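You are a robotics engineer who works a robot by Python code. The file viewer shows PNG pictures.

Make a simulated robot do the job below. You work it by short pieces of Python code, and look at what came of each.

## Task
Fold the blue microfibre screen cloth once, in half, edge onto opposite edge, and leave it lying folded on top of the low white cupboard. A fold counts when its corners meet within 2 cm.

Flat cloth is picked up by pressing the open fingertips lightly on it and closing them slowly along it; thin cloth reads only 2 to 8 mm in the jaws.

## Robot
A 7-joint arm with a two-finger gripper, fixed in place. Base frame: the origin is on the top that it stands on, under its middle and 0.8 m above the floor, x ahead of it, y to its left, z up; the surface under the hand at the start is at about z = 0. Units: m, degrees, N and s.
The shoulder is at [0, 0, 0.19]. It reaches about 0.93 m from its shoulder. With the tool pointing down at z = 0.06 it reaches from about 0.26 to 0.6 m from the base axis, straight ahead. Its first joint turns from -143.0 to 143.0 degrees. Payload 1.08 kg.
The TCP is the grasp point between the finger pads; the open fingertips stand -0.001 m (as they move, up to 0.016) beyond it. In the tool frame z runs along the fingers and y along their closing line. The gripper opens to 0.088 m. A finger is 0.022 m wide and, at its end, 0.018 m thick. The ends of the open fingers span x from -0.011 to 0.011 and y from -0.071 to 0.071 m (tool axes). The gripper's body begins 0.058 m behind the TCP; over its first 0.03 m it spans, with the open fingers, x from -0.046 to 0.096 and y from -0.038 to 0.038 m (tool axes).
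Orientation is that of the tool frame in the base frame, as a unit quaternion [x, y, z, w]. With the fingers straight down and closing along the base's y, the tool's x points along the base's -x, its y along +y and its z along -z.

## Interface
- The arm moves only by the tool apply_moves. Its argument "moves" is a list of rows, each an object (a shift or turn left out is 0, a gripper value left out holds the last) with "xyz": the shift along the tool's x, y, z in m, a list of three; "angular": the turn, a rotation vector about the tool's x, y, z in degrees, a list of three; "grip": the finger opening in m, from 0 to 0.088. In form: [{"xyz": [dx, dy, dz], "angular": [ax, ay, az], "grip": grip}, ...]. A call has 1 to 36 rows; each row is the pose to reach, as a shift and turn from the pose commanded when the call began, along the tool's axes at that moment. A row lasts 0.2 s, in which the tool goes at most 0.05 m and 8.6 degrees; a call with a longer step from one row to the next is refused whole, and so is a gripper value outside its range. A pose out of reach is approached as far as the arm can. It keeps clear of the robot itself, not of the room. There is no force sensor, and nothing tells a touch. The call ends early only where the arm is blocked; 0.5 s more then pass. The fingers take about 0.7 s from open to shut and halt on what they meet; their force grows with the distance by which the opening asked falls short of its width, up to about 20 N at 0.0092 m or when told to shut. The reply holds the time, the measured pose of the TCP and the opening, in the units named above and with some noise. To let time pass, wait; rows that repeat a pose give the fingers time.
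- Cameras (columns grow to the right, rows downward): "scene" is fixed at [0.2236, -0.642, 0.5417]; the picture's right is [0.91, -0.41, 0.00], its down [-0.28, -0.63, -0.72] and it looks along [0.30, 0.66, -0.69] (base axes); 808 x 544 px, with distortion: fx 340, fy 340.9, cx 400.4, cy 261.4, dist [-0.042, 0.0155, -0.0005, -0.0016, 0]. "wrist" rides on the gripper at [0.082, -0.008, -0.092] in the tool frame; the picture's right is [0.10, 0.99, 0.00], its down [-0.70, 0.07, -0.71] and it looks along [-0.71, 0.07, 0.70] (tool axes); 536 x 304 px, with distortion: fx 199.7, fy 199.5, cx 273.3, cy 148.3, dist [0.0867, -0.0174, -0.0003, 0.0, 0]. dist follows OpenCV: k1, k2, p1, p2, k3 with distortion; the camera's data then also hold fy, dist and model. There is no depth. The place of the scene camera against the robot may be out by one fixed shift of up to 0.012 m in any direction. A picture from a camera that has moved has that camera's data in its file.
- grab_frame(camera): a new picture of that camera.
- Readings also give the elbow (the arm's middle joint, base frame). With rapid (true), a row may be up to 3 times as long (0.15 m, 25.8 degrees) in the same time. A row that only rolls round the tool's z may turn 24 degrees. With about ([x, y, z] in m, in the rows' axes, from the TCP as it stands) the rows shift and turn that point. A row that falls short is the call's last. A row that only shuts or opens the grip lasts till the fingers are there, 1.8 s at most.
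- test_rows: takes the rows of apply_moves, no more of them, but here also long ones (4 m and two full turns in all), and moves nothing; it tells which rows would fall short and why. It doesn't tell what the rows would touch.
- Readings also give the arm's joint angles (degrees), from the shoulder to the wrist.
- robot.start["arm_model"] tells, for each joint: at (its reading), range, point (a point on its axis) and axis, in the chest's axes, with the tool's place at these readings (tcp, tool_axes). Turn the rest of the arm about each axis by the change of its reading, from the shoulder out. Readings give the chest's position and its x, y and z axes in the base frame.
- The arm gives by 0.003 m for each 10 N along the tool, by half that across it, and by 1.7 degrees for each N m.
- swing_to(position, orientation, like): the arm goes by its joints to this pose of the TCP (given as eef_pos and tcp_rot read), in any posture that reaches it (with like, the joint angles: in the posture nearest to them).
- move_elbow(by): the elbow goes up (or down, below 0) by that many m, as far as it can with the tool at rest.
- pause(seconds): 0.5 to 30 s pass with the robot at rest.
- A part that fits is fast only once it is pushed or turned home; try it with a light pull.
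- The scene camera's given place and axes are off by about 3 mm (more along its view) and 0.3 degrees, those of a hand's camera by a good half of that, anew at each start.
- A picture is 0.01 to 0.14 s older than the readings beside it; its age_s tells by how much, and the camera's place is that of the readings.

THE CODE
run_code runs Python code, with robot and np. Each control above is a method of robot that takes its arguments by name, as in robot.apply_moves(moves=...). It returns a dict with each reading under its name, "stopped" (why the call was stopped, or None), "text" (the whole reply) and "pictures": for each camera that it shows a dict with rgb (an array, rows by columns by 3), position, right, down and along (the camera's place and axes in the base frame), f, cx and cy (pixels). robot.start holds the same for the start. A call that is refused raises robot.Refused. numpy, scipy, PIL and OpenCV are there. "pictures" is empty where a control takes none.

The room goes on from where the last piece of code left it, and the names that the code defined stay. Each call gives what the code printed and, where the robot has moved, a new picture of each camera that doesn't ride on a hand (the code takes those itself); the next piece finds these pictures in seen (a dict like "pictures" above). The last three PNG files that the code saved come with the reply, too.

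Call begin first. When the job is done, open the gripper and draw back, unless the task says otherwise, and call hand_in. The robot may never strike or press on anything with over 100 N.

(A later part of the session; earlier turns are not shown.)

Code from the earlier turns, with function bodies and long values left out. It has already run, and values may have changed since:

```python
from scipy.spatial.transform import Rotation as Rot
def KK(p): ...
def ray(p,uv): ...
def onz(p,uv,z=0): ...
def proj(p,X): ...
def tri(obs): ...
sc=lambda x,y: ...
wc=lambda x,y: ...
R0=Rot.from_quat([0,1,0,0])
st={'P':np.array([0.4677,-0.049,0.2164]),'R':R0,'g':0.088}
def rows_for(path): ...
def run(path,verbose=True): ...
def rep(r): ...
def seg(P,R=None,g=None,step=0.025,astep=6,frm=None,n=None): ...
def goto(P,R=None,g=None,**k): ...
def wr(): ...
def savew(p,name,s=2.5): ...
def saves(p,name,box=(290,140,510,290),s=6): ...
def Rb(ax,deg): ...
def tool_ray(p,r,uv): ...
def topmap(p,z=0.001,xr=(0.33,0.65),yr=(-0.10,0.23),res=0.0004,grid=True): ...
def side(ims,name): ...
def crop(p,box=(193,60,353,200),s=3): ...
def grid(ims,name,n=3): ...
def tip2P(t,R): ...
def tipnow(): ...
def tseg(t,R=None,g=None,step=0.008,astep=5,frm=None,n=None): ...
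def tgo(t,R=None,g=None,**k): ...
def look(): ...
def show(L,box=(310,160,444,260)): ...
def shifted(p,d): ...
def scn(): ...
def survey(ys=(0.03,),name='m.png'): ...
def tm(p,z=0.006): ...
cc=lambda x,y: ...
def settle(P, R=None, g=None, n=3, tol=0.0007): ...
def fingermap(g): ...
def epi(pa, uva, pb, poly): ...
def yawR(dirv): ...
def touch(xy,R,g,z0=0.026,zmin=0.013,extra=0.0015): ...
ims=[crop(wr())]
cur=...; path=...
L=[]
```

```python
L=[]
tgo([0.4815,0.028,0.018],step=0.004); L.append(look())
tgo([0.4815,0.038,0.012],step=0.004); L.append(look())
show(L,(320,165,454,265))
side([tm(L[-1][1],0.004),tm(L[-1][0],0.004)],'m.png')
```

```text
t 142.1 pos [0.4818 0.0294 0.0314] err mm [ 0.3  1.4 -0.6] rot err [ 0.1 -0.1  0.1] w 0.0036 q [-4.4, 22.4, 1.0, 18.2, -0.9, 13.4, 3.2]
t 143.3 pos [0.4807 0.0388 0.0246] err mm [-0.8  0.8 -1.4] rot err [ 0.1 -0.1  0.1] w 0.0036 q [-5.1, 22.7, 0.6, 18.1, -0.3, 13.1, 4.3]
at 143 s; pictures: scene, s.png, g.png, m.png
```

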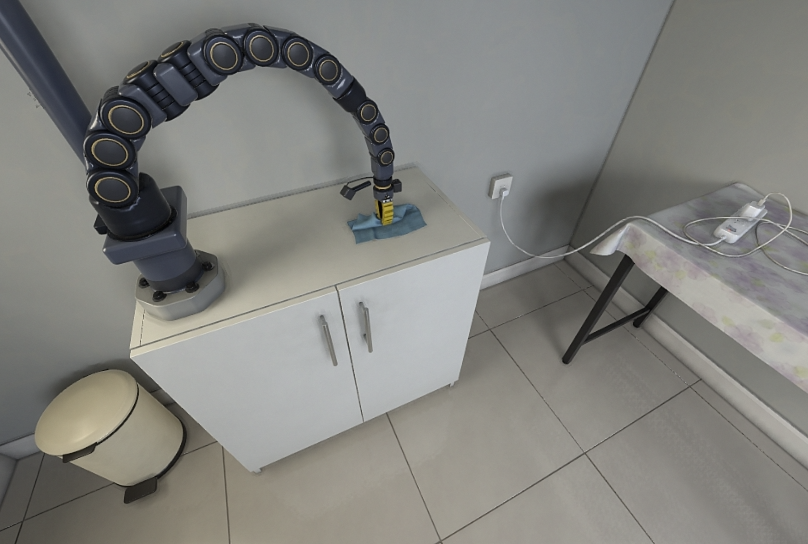

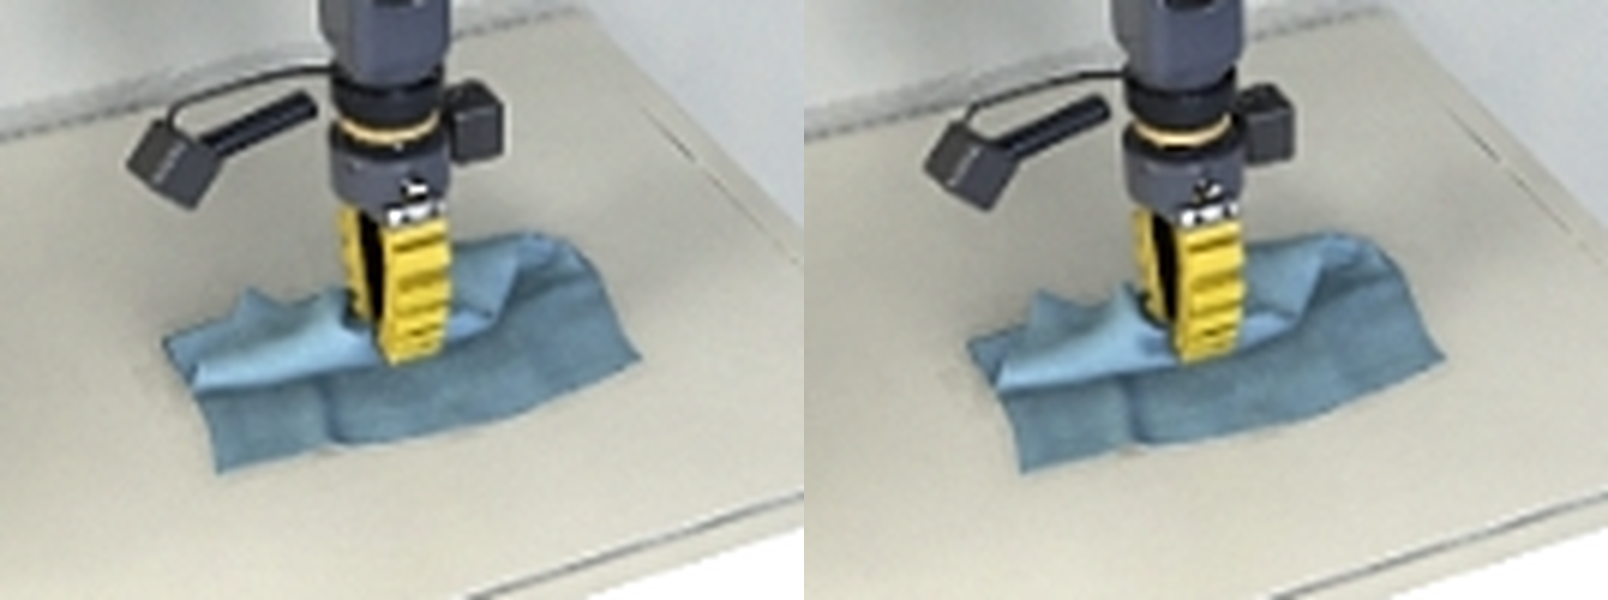

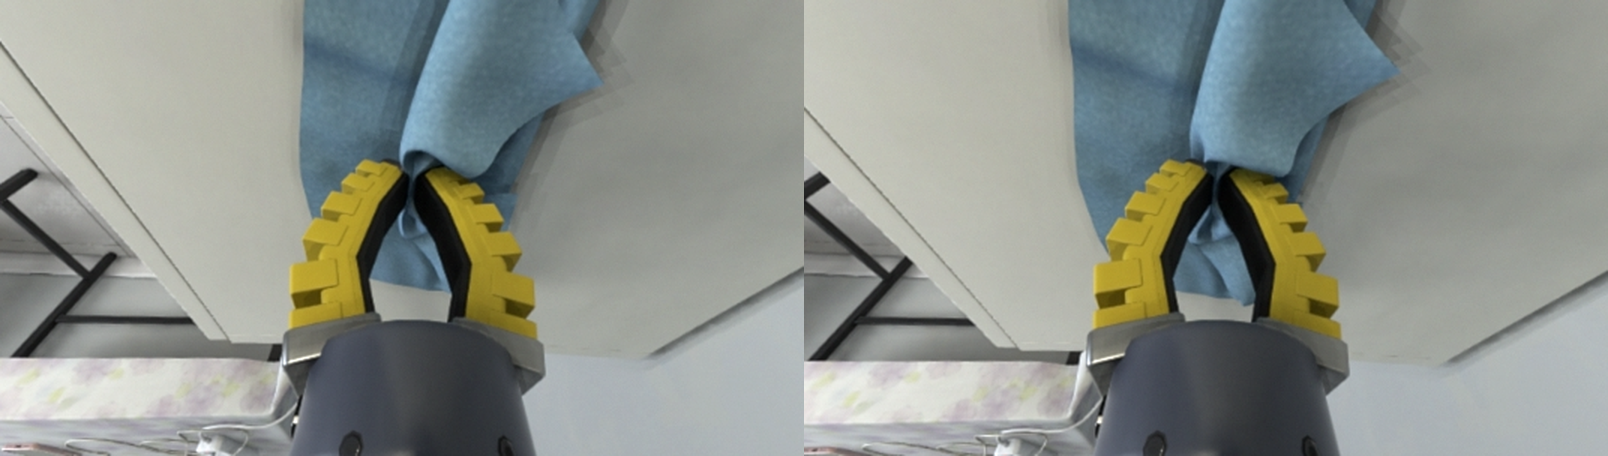

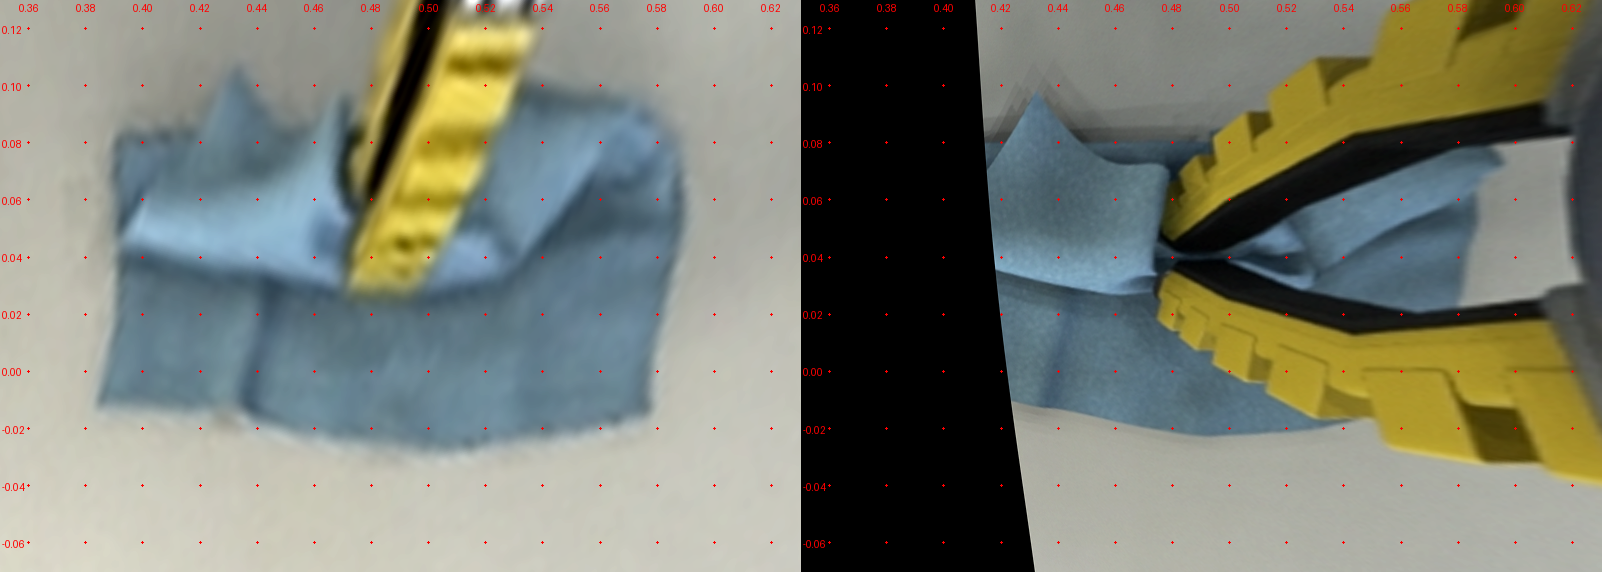

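```python
tgo([0.4815,0.023,0.012],step=0.004)
run(tseg(tipnow(),g=0.018,n=4)+[(st['P'],R0,0.018)]*2)
tgo([0.483,0.021,0.05],step=0.006)
goto([0.48,0.03,0.075],g=0.088)
goto([0.48,0.03,0.105],Rb('y',22)*R0); robot.pause(seconds=0.5); v1=wr()
goto([0.48,0.07,0.06],Rb('z',-90)*R0,astep=8); robot.pause(seconds=0.5); c3=wr()
crop(c3,(113,0,433,220),4).save('w1.png')
side([tm(v1,0.006),tm(c3,0.006)],'m.png'); saves(scn(),'s.png',(320,170,454,270),8)
```

```text
t 144.4 pos [0.4826 0.0238 0.0229] err mm [ 1.1  0.8 -3.1] rot err [ 0.2 -0.1  0. ] w 0.0036 q [-4.0, 22.7, 1.2, 18.1, -1.0, 13.1, 2.5]
t 146.0 pos [0.4819 0.0249 0.0237] err mm [ 0.4  1.9 -2.3] rot err [-0.1  0.   0. ] w 0.0203 q [-3.9, 22.8, 0.9, 18.0, -1.3, 13.3, 3.2]
t 147.7 pos [0.4834 0.0237 0.0611] err mm [ 0.4  2.7 -2.9] rot err [-0.1  0.   0. ] w 0.0203 q [-3.8, 20.9, 0.9, 18.4, -1.3, 14.5, 3.2]
t 148.5 pos [0.4788 0.0323 0.0712] err mm [-1.2  2.3 -3.8] rot err [-0.1  0.   0. ] w 0.088 q [-4.4, 20.3, 0.5, 18.8, -0.9, 14.7, 4.2]
t 149.8 pos [0.478  0.0303 0.1009] err mm [-2.   0.3 -4.1] rot err [-0.   0.  -0.1] w 0.088 q [-4.8, 25.2, 1.2, 8.3, 0.3, 31.1, 2.6]
t 153.1 pos [0.4814 0.0718 0.0588] err mm [ 1.4  1.8 -1.2] rot err [ 0.   0.2 -0.3] w 0.088 q [-9.0, 21.2, 0.4, 18.2, -0.6, 14.7, 99.0]
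at 154 s; pictures: scene, w1.png, m.png, s.png
```

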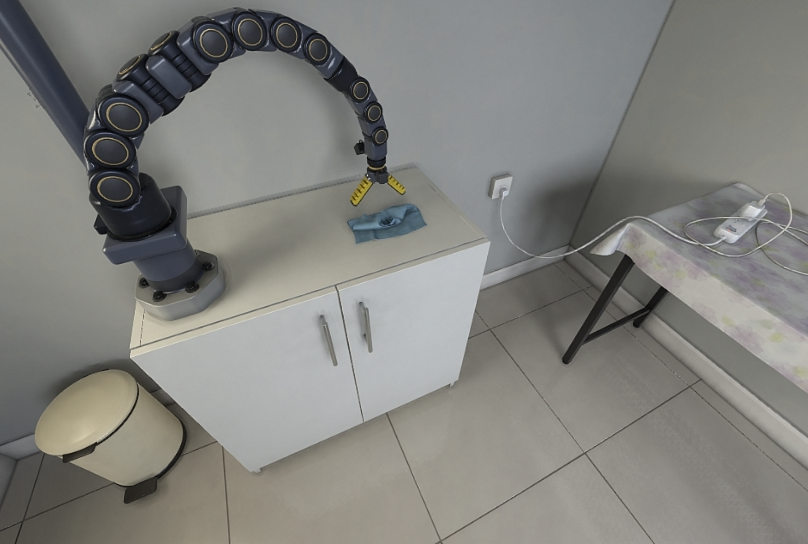

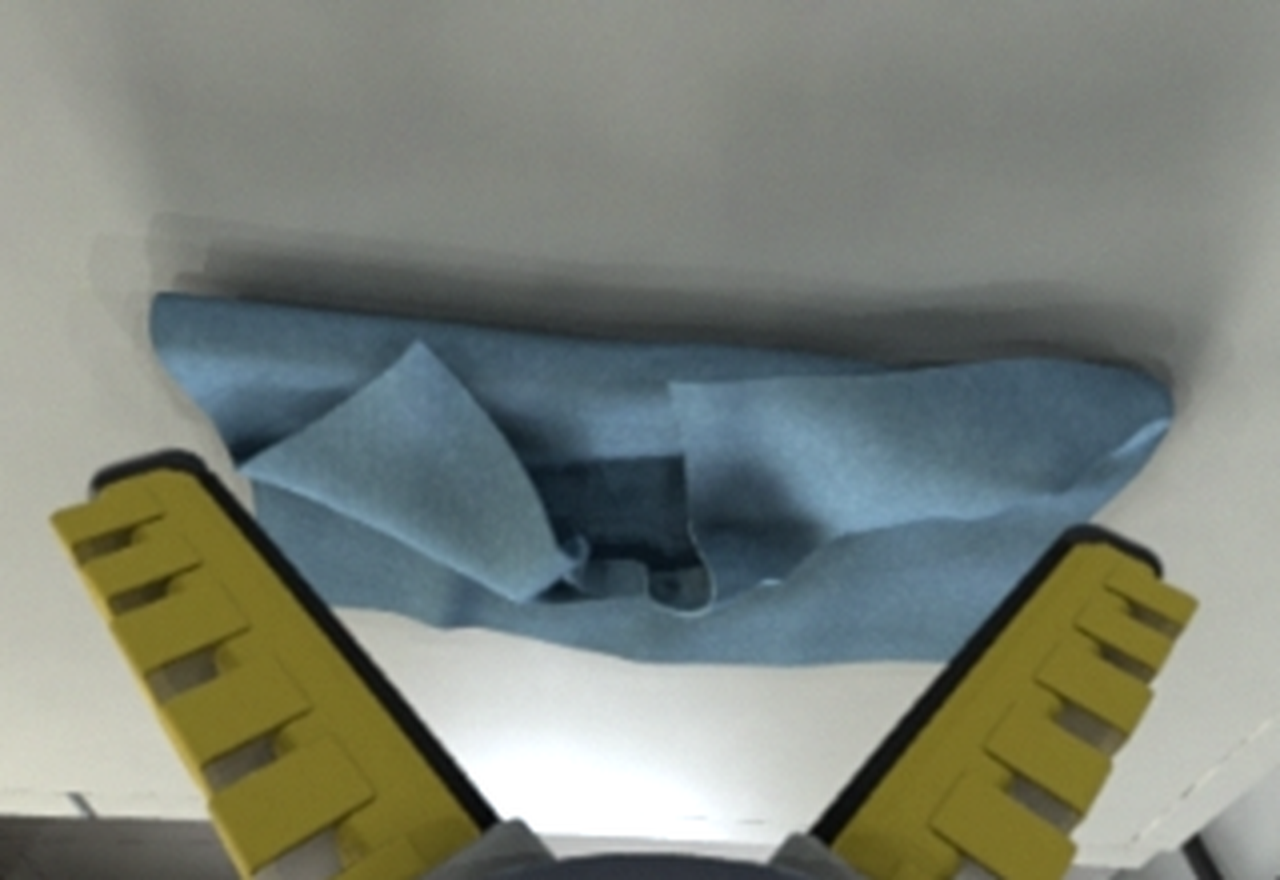

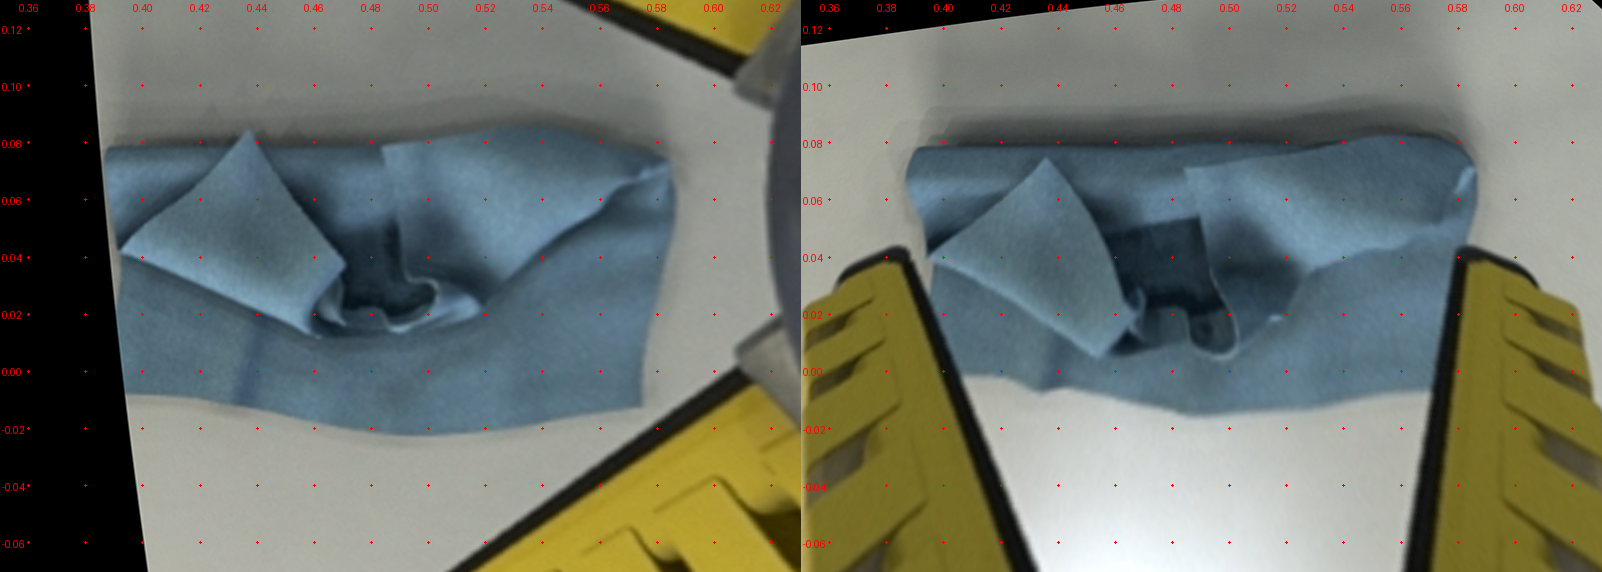

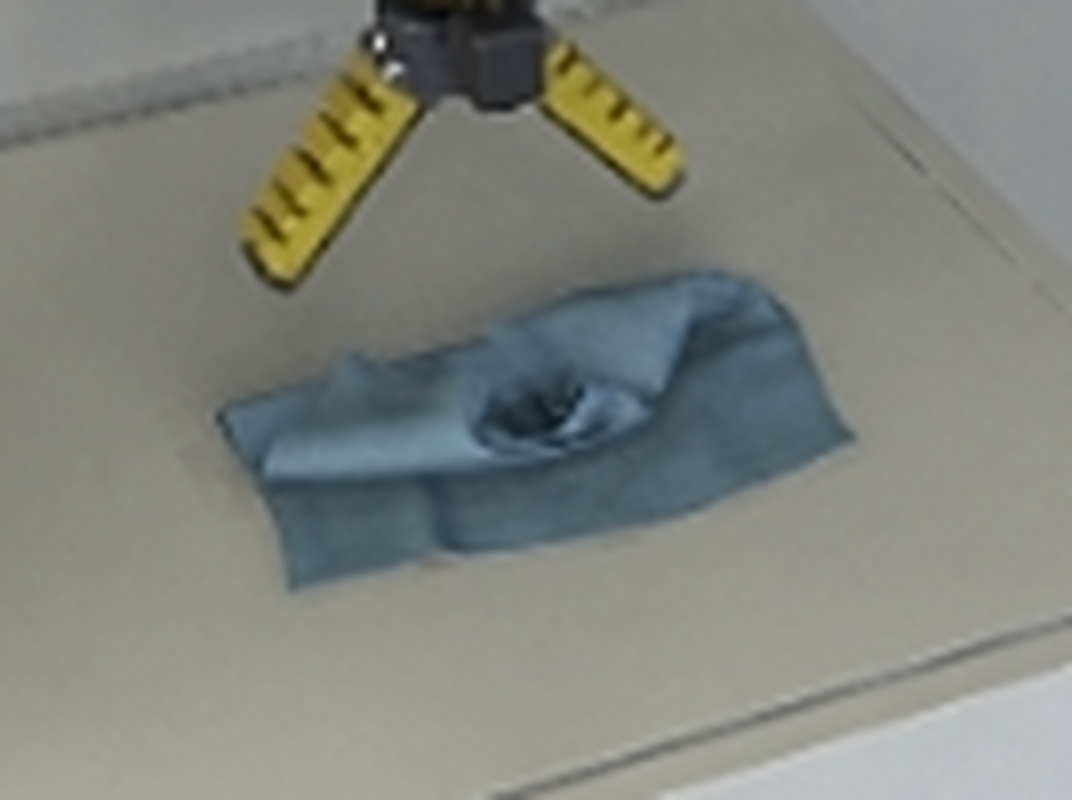

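```python
goto([0.43,0.085,0.058],R0,astep=8); robot.pause(seconds=0.5); c1=wr()
goto([0.40,0.11,0.045],Rb('z',-25)*R0,astep=8); robot.pause(seconds=0.5); c2=wr()
crop(c1,(113,0,433,220),4).save('w1.png'); crop(c2,(113,0,433,220),4).save('w2.png')
```

```text
t 156.4 pos [0.4303 0.0858 0.0553] err mm [ 0.3  0.8 -2.7] rot err [ 0.1 -0.2  0.3] w 0.088 q [-17.5, 18.8, 7.1, 22.6, -14.3, 11.0, 17.4]
t 158.2 pos [0.4    0.1106 0.0424] err mm [ 0.   0.6 -2.6] rot err [-0.  -0.1 -0.3] w 0.088 q [-16.5, 18.6, 1.5, 24.7, -4.1, 8.4, 42.9]
at 159 s; pictures: scene, w1.png, w2.png
```

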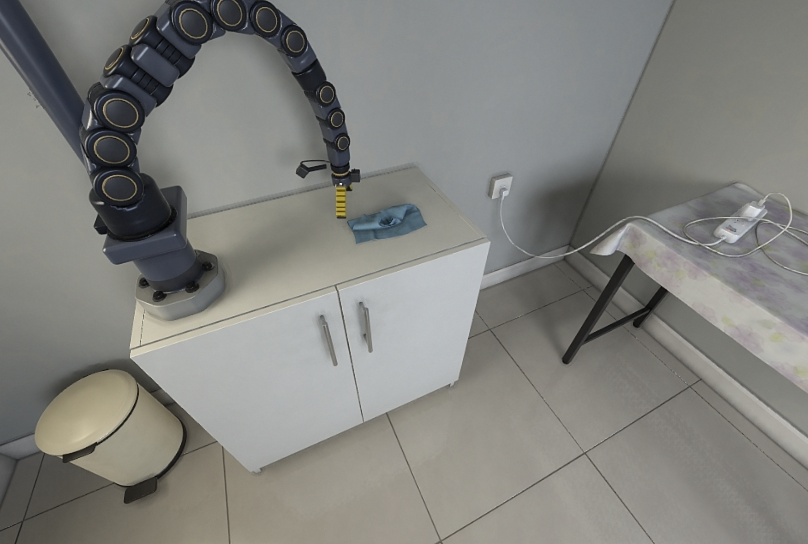

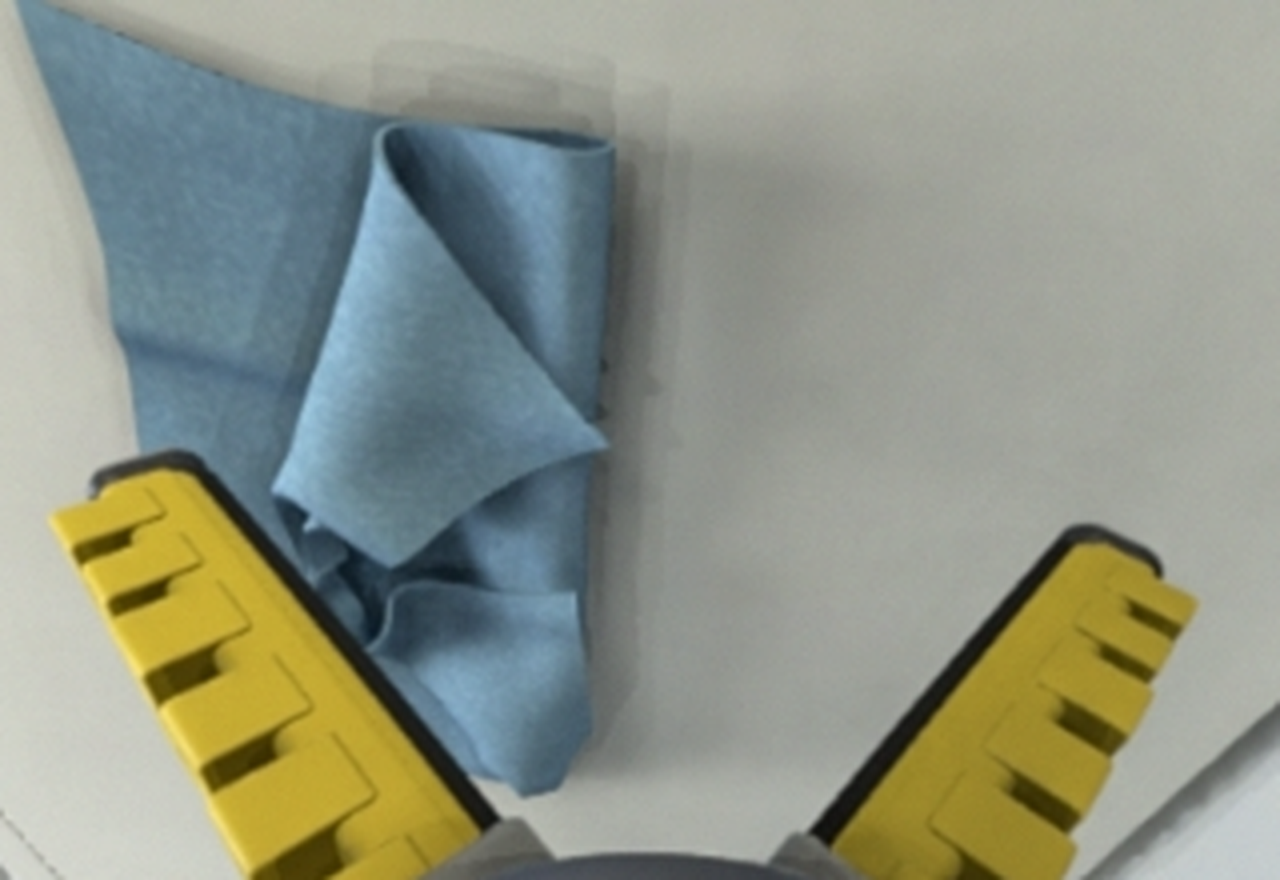

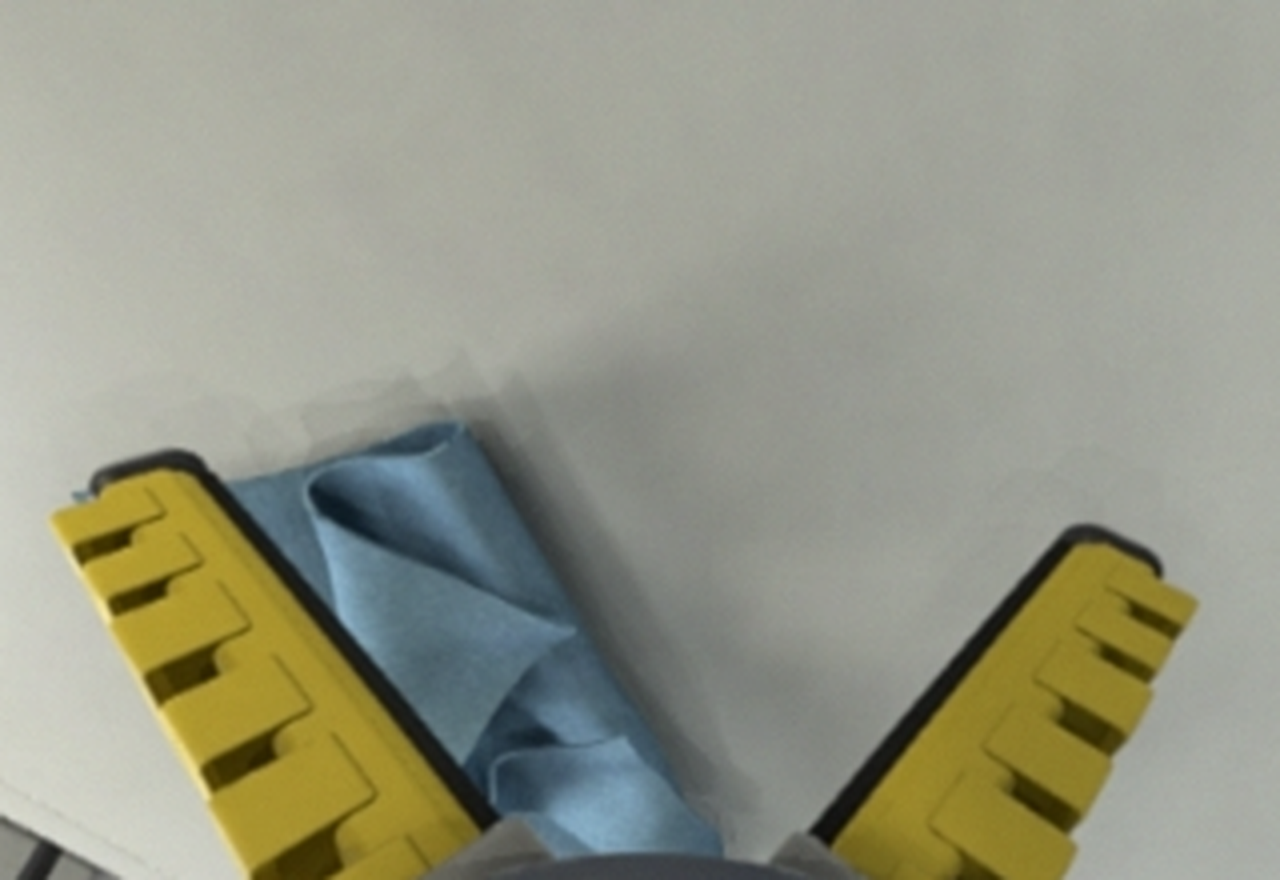

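```python
def mp(x,y): return np.array([0.35+x*0.00035,0.13-y*0.00035,0.006])
print("A'",tri([(c1,cc(610,445)),(c2,cc(577,632)),(c3,cc(419,340)),(v1,proj(v1,mp(248,130))[0])]))
print("B'",tri([(c1,cc(577,592)),(c2,cc(625,738)),(c3,cc(669,381)),(v1,proj(v1,mp(382,148))[0])]))
print('D',tri([(c1,cc(17,-5)),(c2,cc(72,496))]), onz(c2,cc(72,496),0.0005))
print('C',onz(v1,proj(v1,mp(642,406))[0],0.0005))
print('crease',tri([(c1,cc(612,145)),(c2,cc(462,423)),(c3,cc(158,294))]))
```

```text
A' (array([0.4378, 0.0811, 0.018 ]), [array([0.3, 0.5]), array([-0.2, -1. ]), array([-1.1,  0.7]), array([-0.2,  1.2])])
B' (array([0.4825, 0.0761, 0.0147]), [array([-0.1,  0.8]), array([ 0.1, -1.1]), array([-1. ,  0.6]), array([0. , 0.7])])
D (array([ 0.3827, -0.0058,  0.0035]), [array([0. , 0.1]), array([-0., -0.])]) [ 0.3841 -0.0091  0.0005]
C [ 0.5783 -0.0131  0.0005]
crease (array([0.3903, 0.0774, 0.0054]), [array([-0.1,  0.2]), array([ 0.6, -0.5]), array([0.1, 0.8])])
at 159 s; pictures: none, as the robot has not moved
```

```python
am=robot.start['arm_model']
def fk(q):
    T=np.eye(4); pts=[]
    for a,p,ax,qq in zip(am['at'],am['point'],am['axis'],q):
        p=np.array(p); pts.append((T@np.r_[p,1])[:3])
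        M=np.eye(4); M[:3,:3]=Rot.from_rotvec(np.array(ax)*np.radians(qq-a)).as_matrix(); M[:3,3]=p-M[:3,:3]@p; T=T@M
    pts.append((T@np.r_[am['tcp'],1])[:3])
    return np.array(pts)+[0,0,0.2745]
off=np.array([0,0.001,-0.0022])   # measured minus commanded, lately
def noseP(nose,R,g,sgn=1): return np.array(nose,float)-R.apply([0,sgn*g/2,0.0105])
RS=Rb('x',-20)*R0
goto(noseP([0.438,0.10,0.045],RS,0.02),RS,0.02); print(fk(st['last']['joint angles']))
RS=Rb('x',-35)*R0
goto(noseP([0.438,0.097,0.035],RS,0.02),RS,0.02); print(fk(st['last']['joint angles']))
savew(wr(),'w1.png')
```

```text
t 160.2 pos [0.4383 0.0948 0.0569] err mm [ 0.3  0.6 -1.4] rot err [-0.3 -0.  -0.1] w 0.0222 q [-12.9, 21.0, -8.7, 19.4, -13.2, 16.3, 37.6]
[[0.     0.     0.1895]
 [0.0393 0.009  0.3782]
 [0.1367 0.0312 0.4292]
 [0.3217 0.1307 0.4231]
 [0.355  0.142  0.3795]
 [0.4121 0.1347 0.2321]
 [0.4118 0.1139 0.1758]
 [0.4114 0.0742 0.068 ]]
t 161.2 pos [0.4373 0.0971 0.0476] err mm [-0.7  2.3 -1.7] rot err [-0.2 -0.3 -0. ] w 0.0222 q [-10.2, 23.8, -15.2, 15.8, -19.7, 22.2, 49.3]
[[0.     0.     0.1895]
 [0.0397 0.0072 0.3782]
 [0.1443 0.0259 0.414 ]
 [0.308  0.151  0.373 ]
 [0.3417 0.1701 0.3325]
 [0.4153 0.175  0.1925]
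 [0.4155 0.1405 0.1434]
 [0.4158 0.0744 0.0494]]
at 161 s; pictures: scene, w1.png
```

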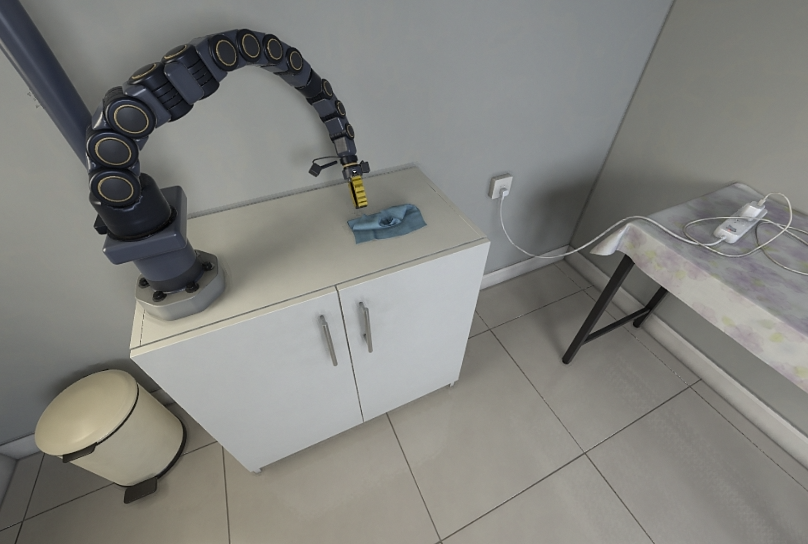

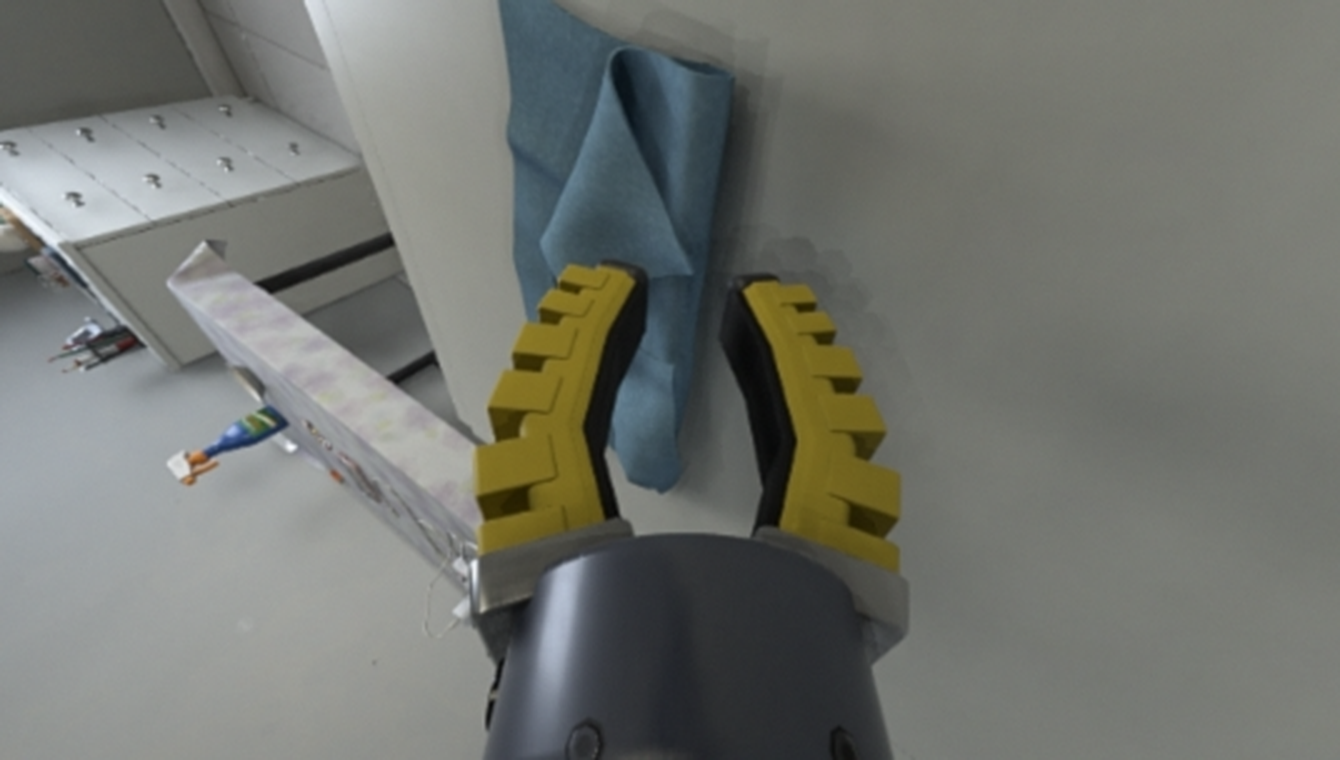

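```python
def nose_meas(r,sgn=1): return np.array(r['eef_pos'])+Rot.from_quat(r['tcp_rot']).apply([0,sgn*r['width']/2,0.0105])
ims=[]
r=goto(noseP([0.438,0.091,0.0135],RS,0.022)-[0,0.001,-0.0015],step=0.005); print(nose_meas(r)); ims.append(crop(wr()))
for y in (0.084,0.078,0.072):
    r=goto(noseP([0.438,y,0.0135],RS,0.022)-[0,0.001,-0.0015],step=0.003); print(nose_meas(r)); ims.append(crop(wr()))
grid(ims,'g.png',2)
```

```text
t 162.4 pos [0.4371 0.088  0.0267] err mm [-0.9  1.  -3.2] rot err [ 0.1 -0.3 -0. ] w 0.0222 q [-8.8, 24.7, -15.3, 15.7, -21.6, 21.5, 50.6]
[0.4372 0.0911 0.0117]
t 163.5 pos [0.4367 0.0803 0.0292] err mm [-1.3  0.3 -0.7] rot err [ 0.2 -0.4 -0.1] w 0.0222 q [-8.4, 24.5, -15.2, 16.1, -21.9, 21.1, 50.5]
[0.4368 0.0834 0.0142]
t 164.3 pos [0.4374 0.0739 0.0278] err mm [-0.6 -0.1 -2.1] rot err [ 0.1 -0.4 -0. ] w 0.0222 q [-8.0, 24.4, -15.1, 16.4, -22.2, 20.7, 50.2]
[0.4375 0.077  0.0128]
t 165.3 pos [0.4386 0.0688 0.0279] err mm [ 0.6  0.8 -2. ] rot err [ 0.1 -0.4 -0. ] w 0.0222 q [-7.7, 24.3, -15.0, 16.7, -22.5, 20.4, 50.2]
[0.4387 0.0719 0.0129]
at 165 s; pictures: scene, g.png
```

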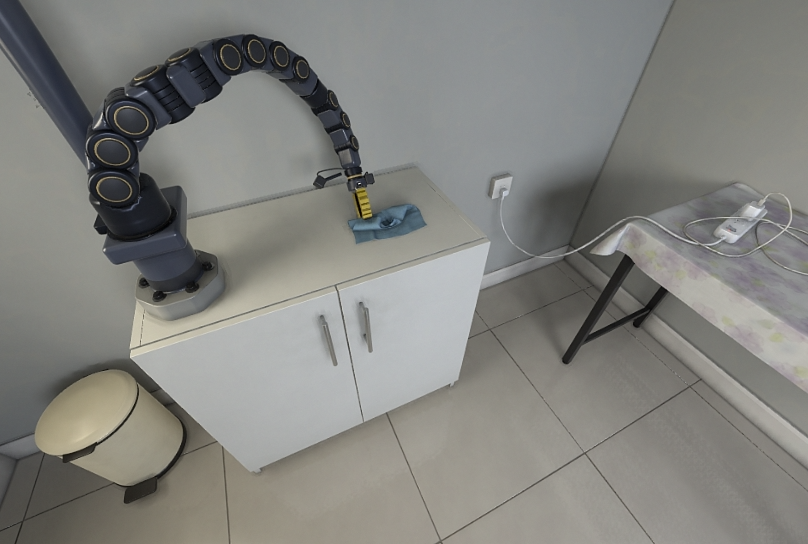

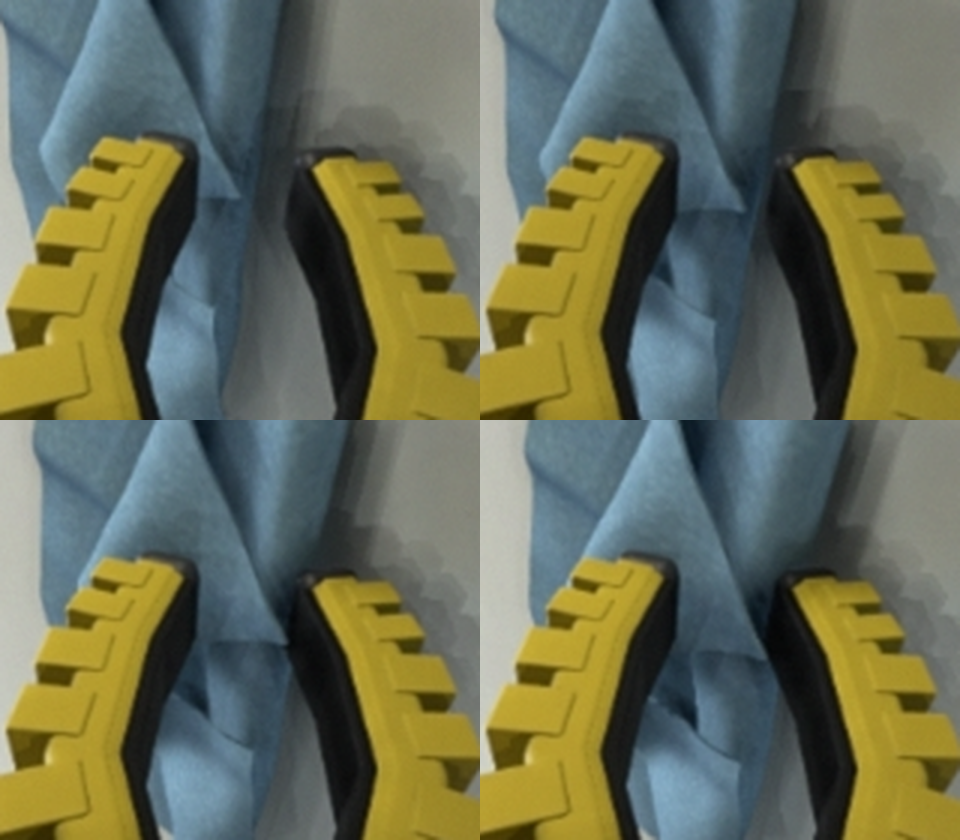

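```python
ims=[]
for g,y,z in ((0.014,0.071,0.014),(0.007,0.070,0.0155),(0.0,0.070,0.017)):
    r=run(seg(noseP([0.438,y,z],RS,g+0.002)-[0,0.001,-0.0015],g=g,n=3)+[]); print(nose_meas(r)); ims.append(crop(wr()))
r=goto(st['P']+[0,-0.003,0.02],step=0.005); ims.append(crop(wr()))
grid(ims,'g.png',2); saves(scn(),'s.png',(320,170,454,270),8)
```

```text
t 166.5 pos [0.4376 0.0703 0.0271] err mm [-0.4  0.8 -1.6] rot err [ 0.3  0.1 -0.1] w 0.0161 q [-7.8, 24.4, -14.9, 16.5, -22.3, 20.6, 49.7]
[0.4376 0.071  0.0139]
t 167.3 pos [0.4386 0.0719 0.0268] err mm [ 0.6  0.6 -1.4] rot err [ 0.1 -0.1 -0.1] w 0.0087 q [-7.8, 24.5, -15.0, 16.4, -22.4, 20.7, 50.2]
[0.4386 0.0695 0.0157]
t 168.6 pos [0.4378 0.0748 0.0256] err mm [-0.2  0.6 -2.1] rot err [ 0.1 -0.3 -0.1] w 0.0 q [-7.9, 24.6, -15.1, 16.2, -22.4, 20.8, 50.4]
[0.4378 0.0688 0.017 ]
t 170.0 pos [0.4373 0.071  0.046 ] err mm [-0.7 -0.2 -1.7] rot err [ 0.1 -0.1 -0.1] w 0.0 q [-8.7, 23.3, -14.7, 17.0, -20.8, 20.8, 48.4]
at 171 s; pictures: scene, g.png, s.png
```

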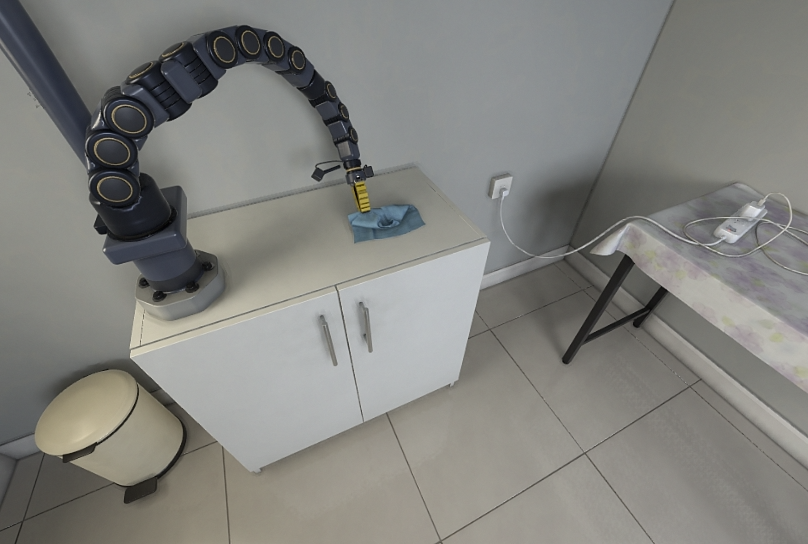

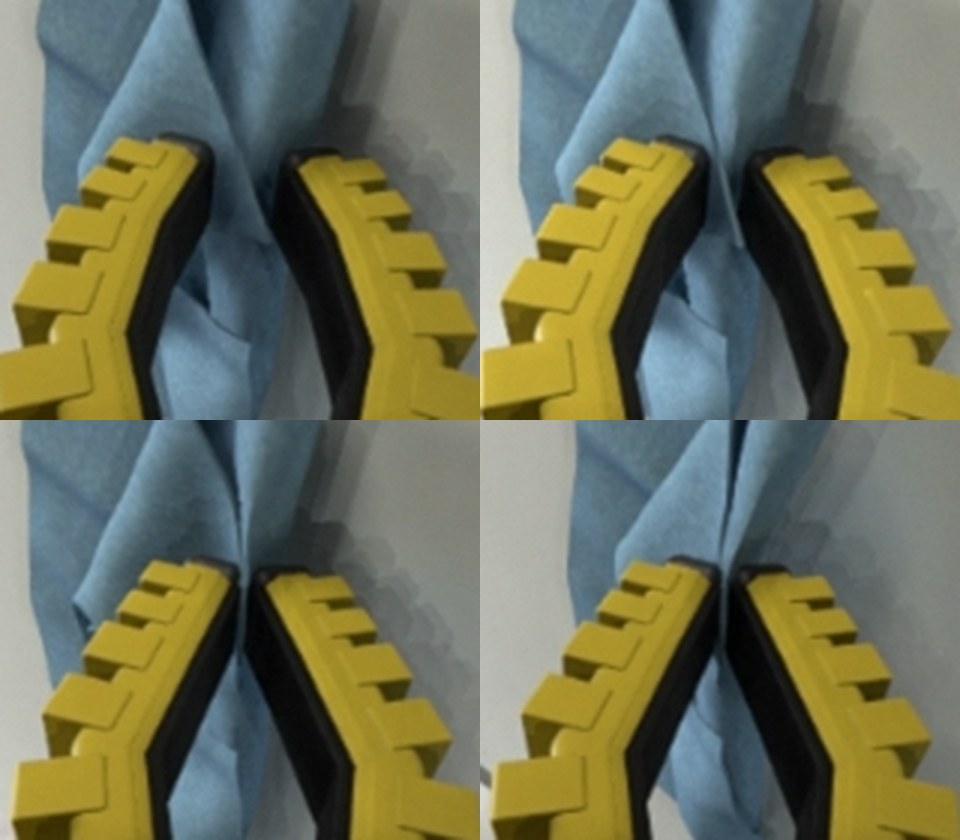

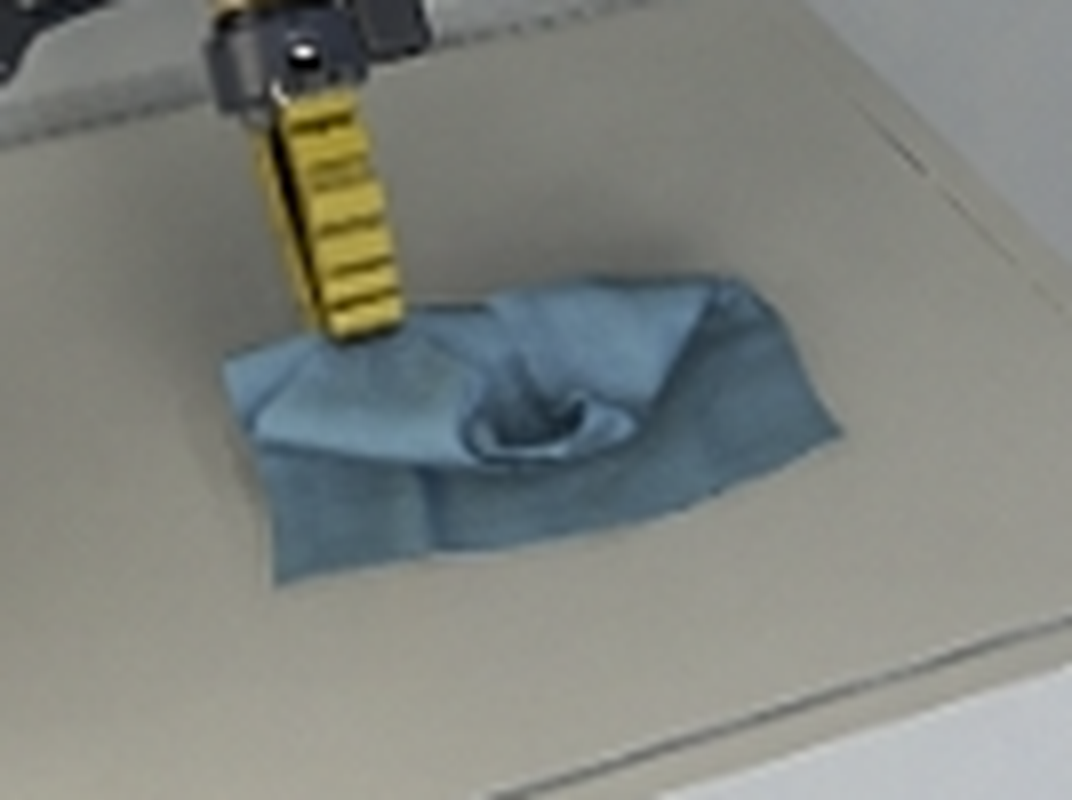

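```python
ims=[]
r=goto(st['P']+[0,0.002,-0.019],step=0.005)
r=run(seg(st['P'],g=0.010,n=2)+[(st['P'],RS,0.010)]); ims.append(crop(wr()))
r=goto(st['P']+np.array([0,0.002,0.0065]),step=0.002); ims.append(crop(wr()))
grid(ims,'g.png',2); saves(scn(),'s.png',(320,170,454,270),8)
```

```text
t 175.7 pos [0.4393 0.0725 0.0292] err mm [ 1.3 -0.7  0.5] rot err [ 0.1 -0.3 -0.1] w 0.0 q [-7.9, 24.4, -15.2, 16.3, -22.1, 20.8, 50.1]
t 176.5 pos [0.4393 0.0725 0.0289] err mm [ 1.3 -0.7  0.2] rot err [ 0.1 -0.3 -0.1] w 0.0079 q [-7.9, 24.4, -15.2, 16.3, -22.1, 20.8, 50.1]
t 177.8 pos [0.4396 0.0769 0.0342] err mm [ 1.6  1.7 -1. ] rot err [ 0.1 -0.3 -0.1] w 0.0113 q [-8.2, 24.1, -15.1, 16.4, -21.6, 21.0, 49.6]
at 178 s; pictures: scene, g.png, s.png
```

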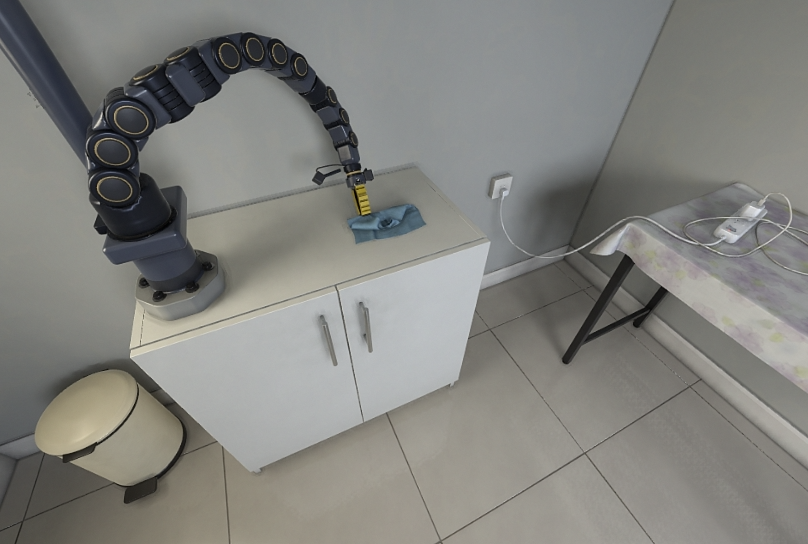

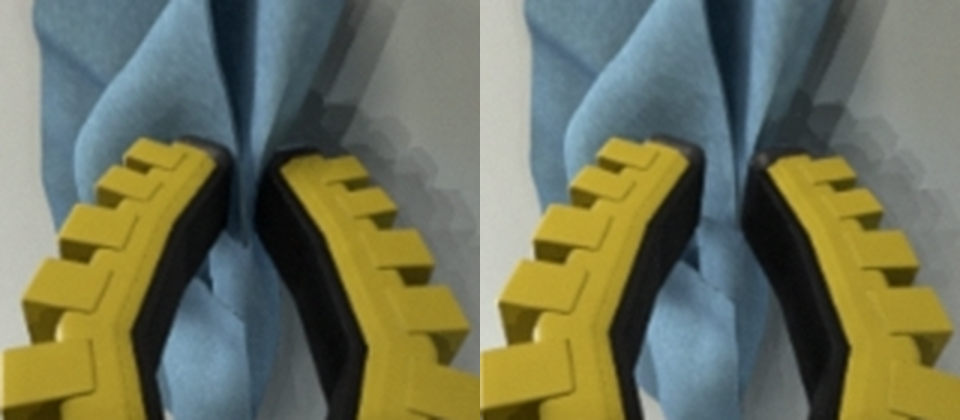

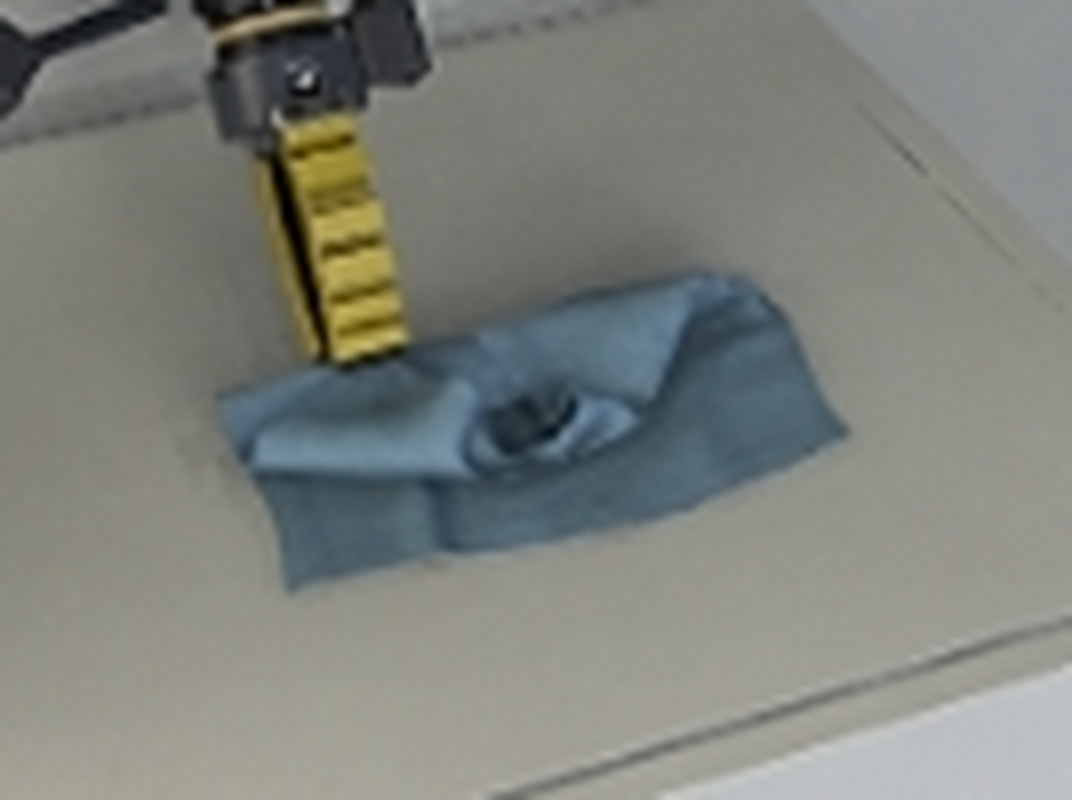

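```python
ims=[]
r=run(seg(st['P']+RS.apply([0,0.003,0]),g=0.0,n=3)+[(st['P']+RS.apply([0,0.003,0]),RS,0.0)]); print(nose_meas(r)); ims.append(crop(wr()))
r=goto(st['P']+[0,-0.008,0.018],step=0.005); ims.append(crop(wr()))
grid(ims,'g.png',2); saves(scn(),'s.png',(320,170,454,270),8)
```

```text
t 179.6 pos [0.4382 0.0773 0.0328] err mm [ 0.2 -0.4 -0.7] rot err [ 0.1 -0.3 -0.1] w 0.0002 q [-8.3, 24.3, -15.2, 16.3, -21.6, 21.0, 50.0]
[0.4382 0.0714 0.0241]
t 180.7 pos [0.4364 0.0705 0.0498] err mm [-1.6  0.8 -1.7] rot err [ 0.1 -0.3 -0.1] w 0.0002 q [-8.6, 23.1, -14.7, 17.1, -20.6, 20.7, 48.1]
at 181 s; pictures: scene, g.png, s.png
```

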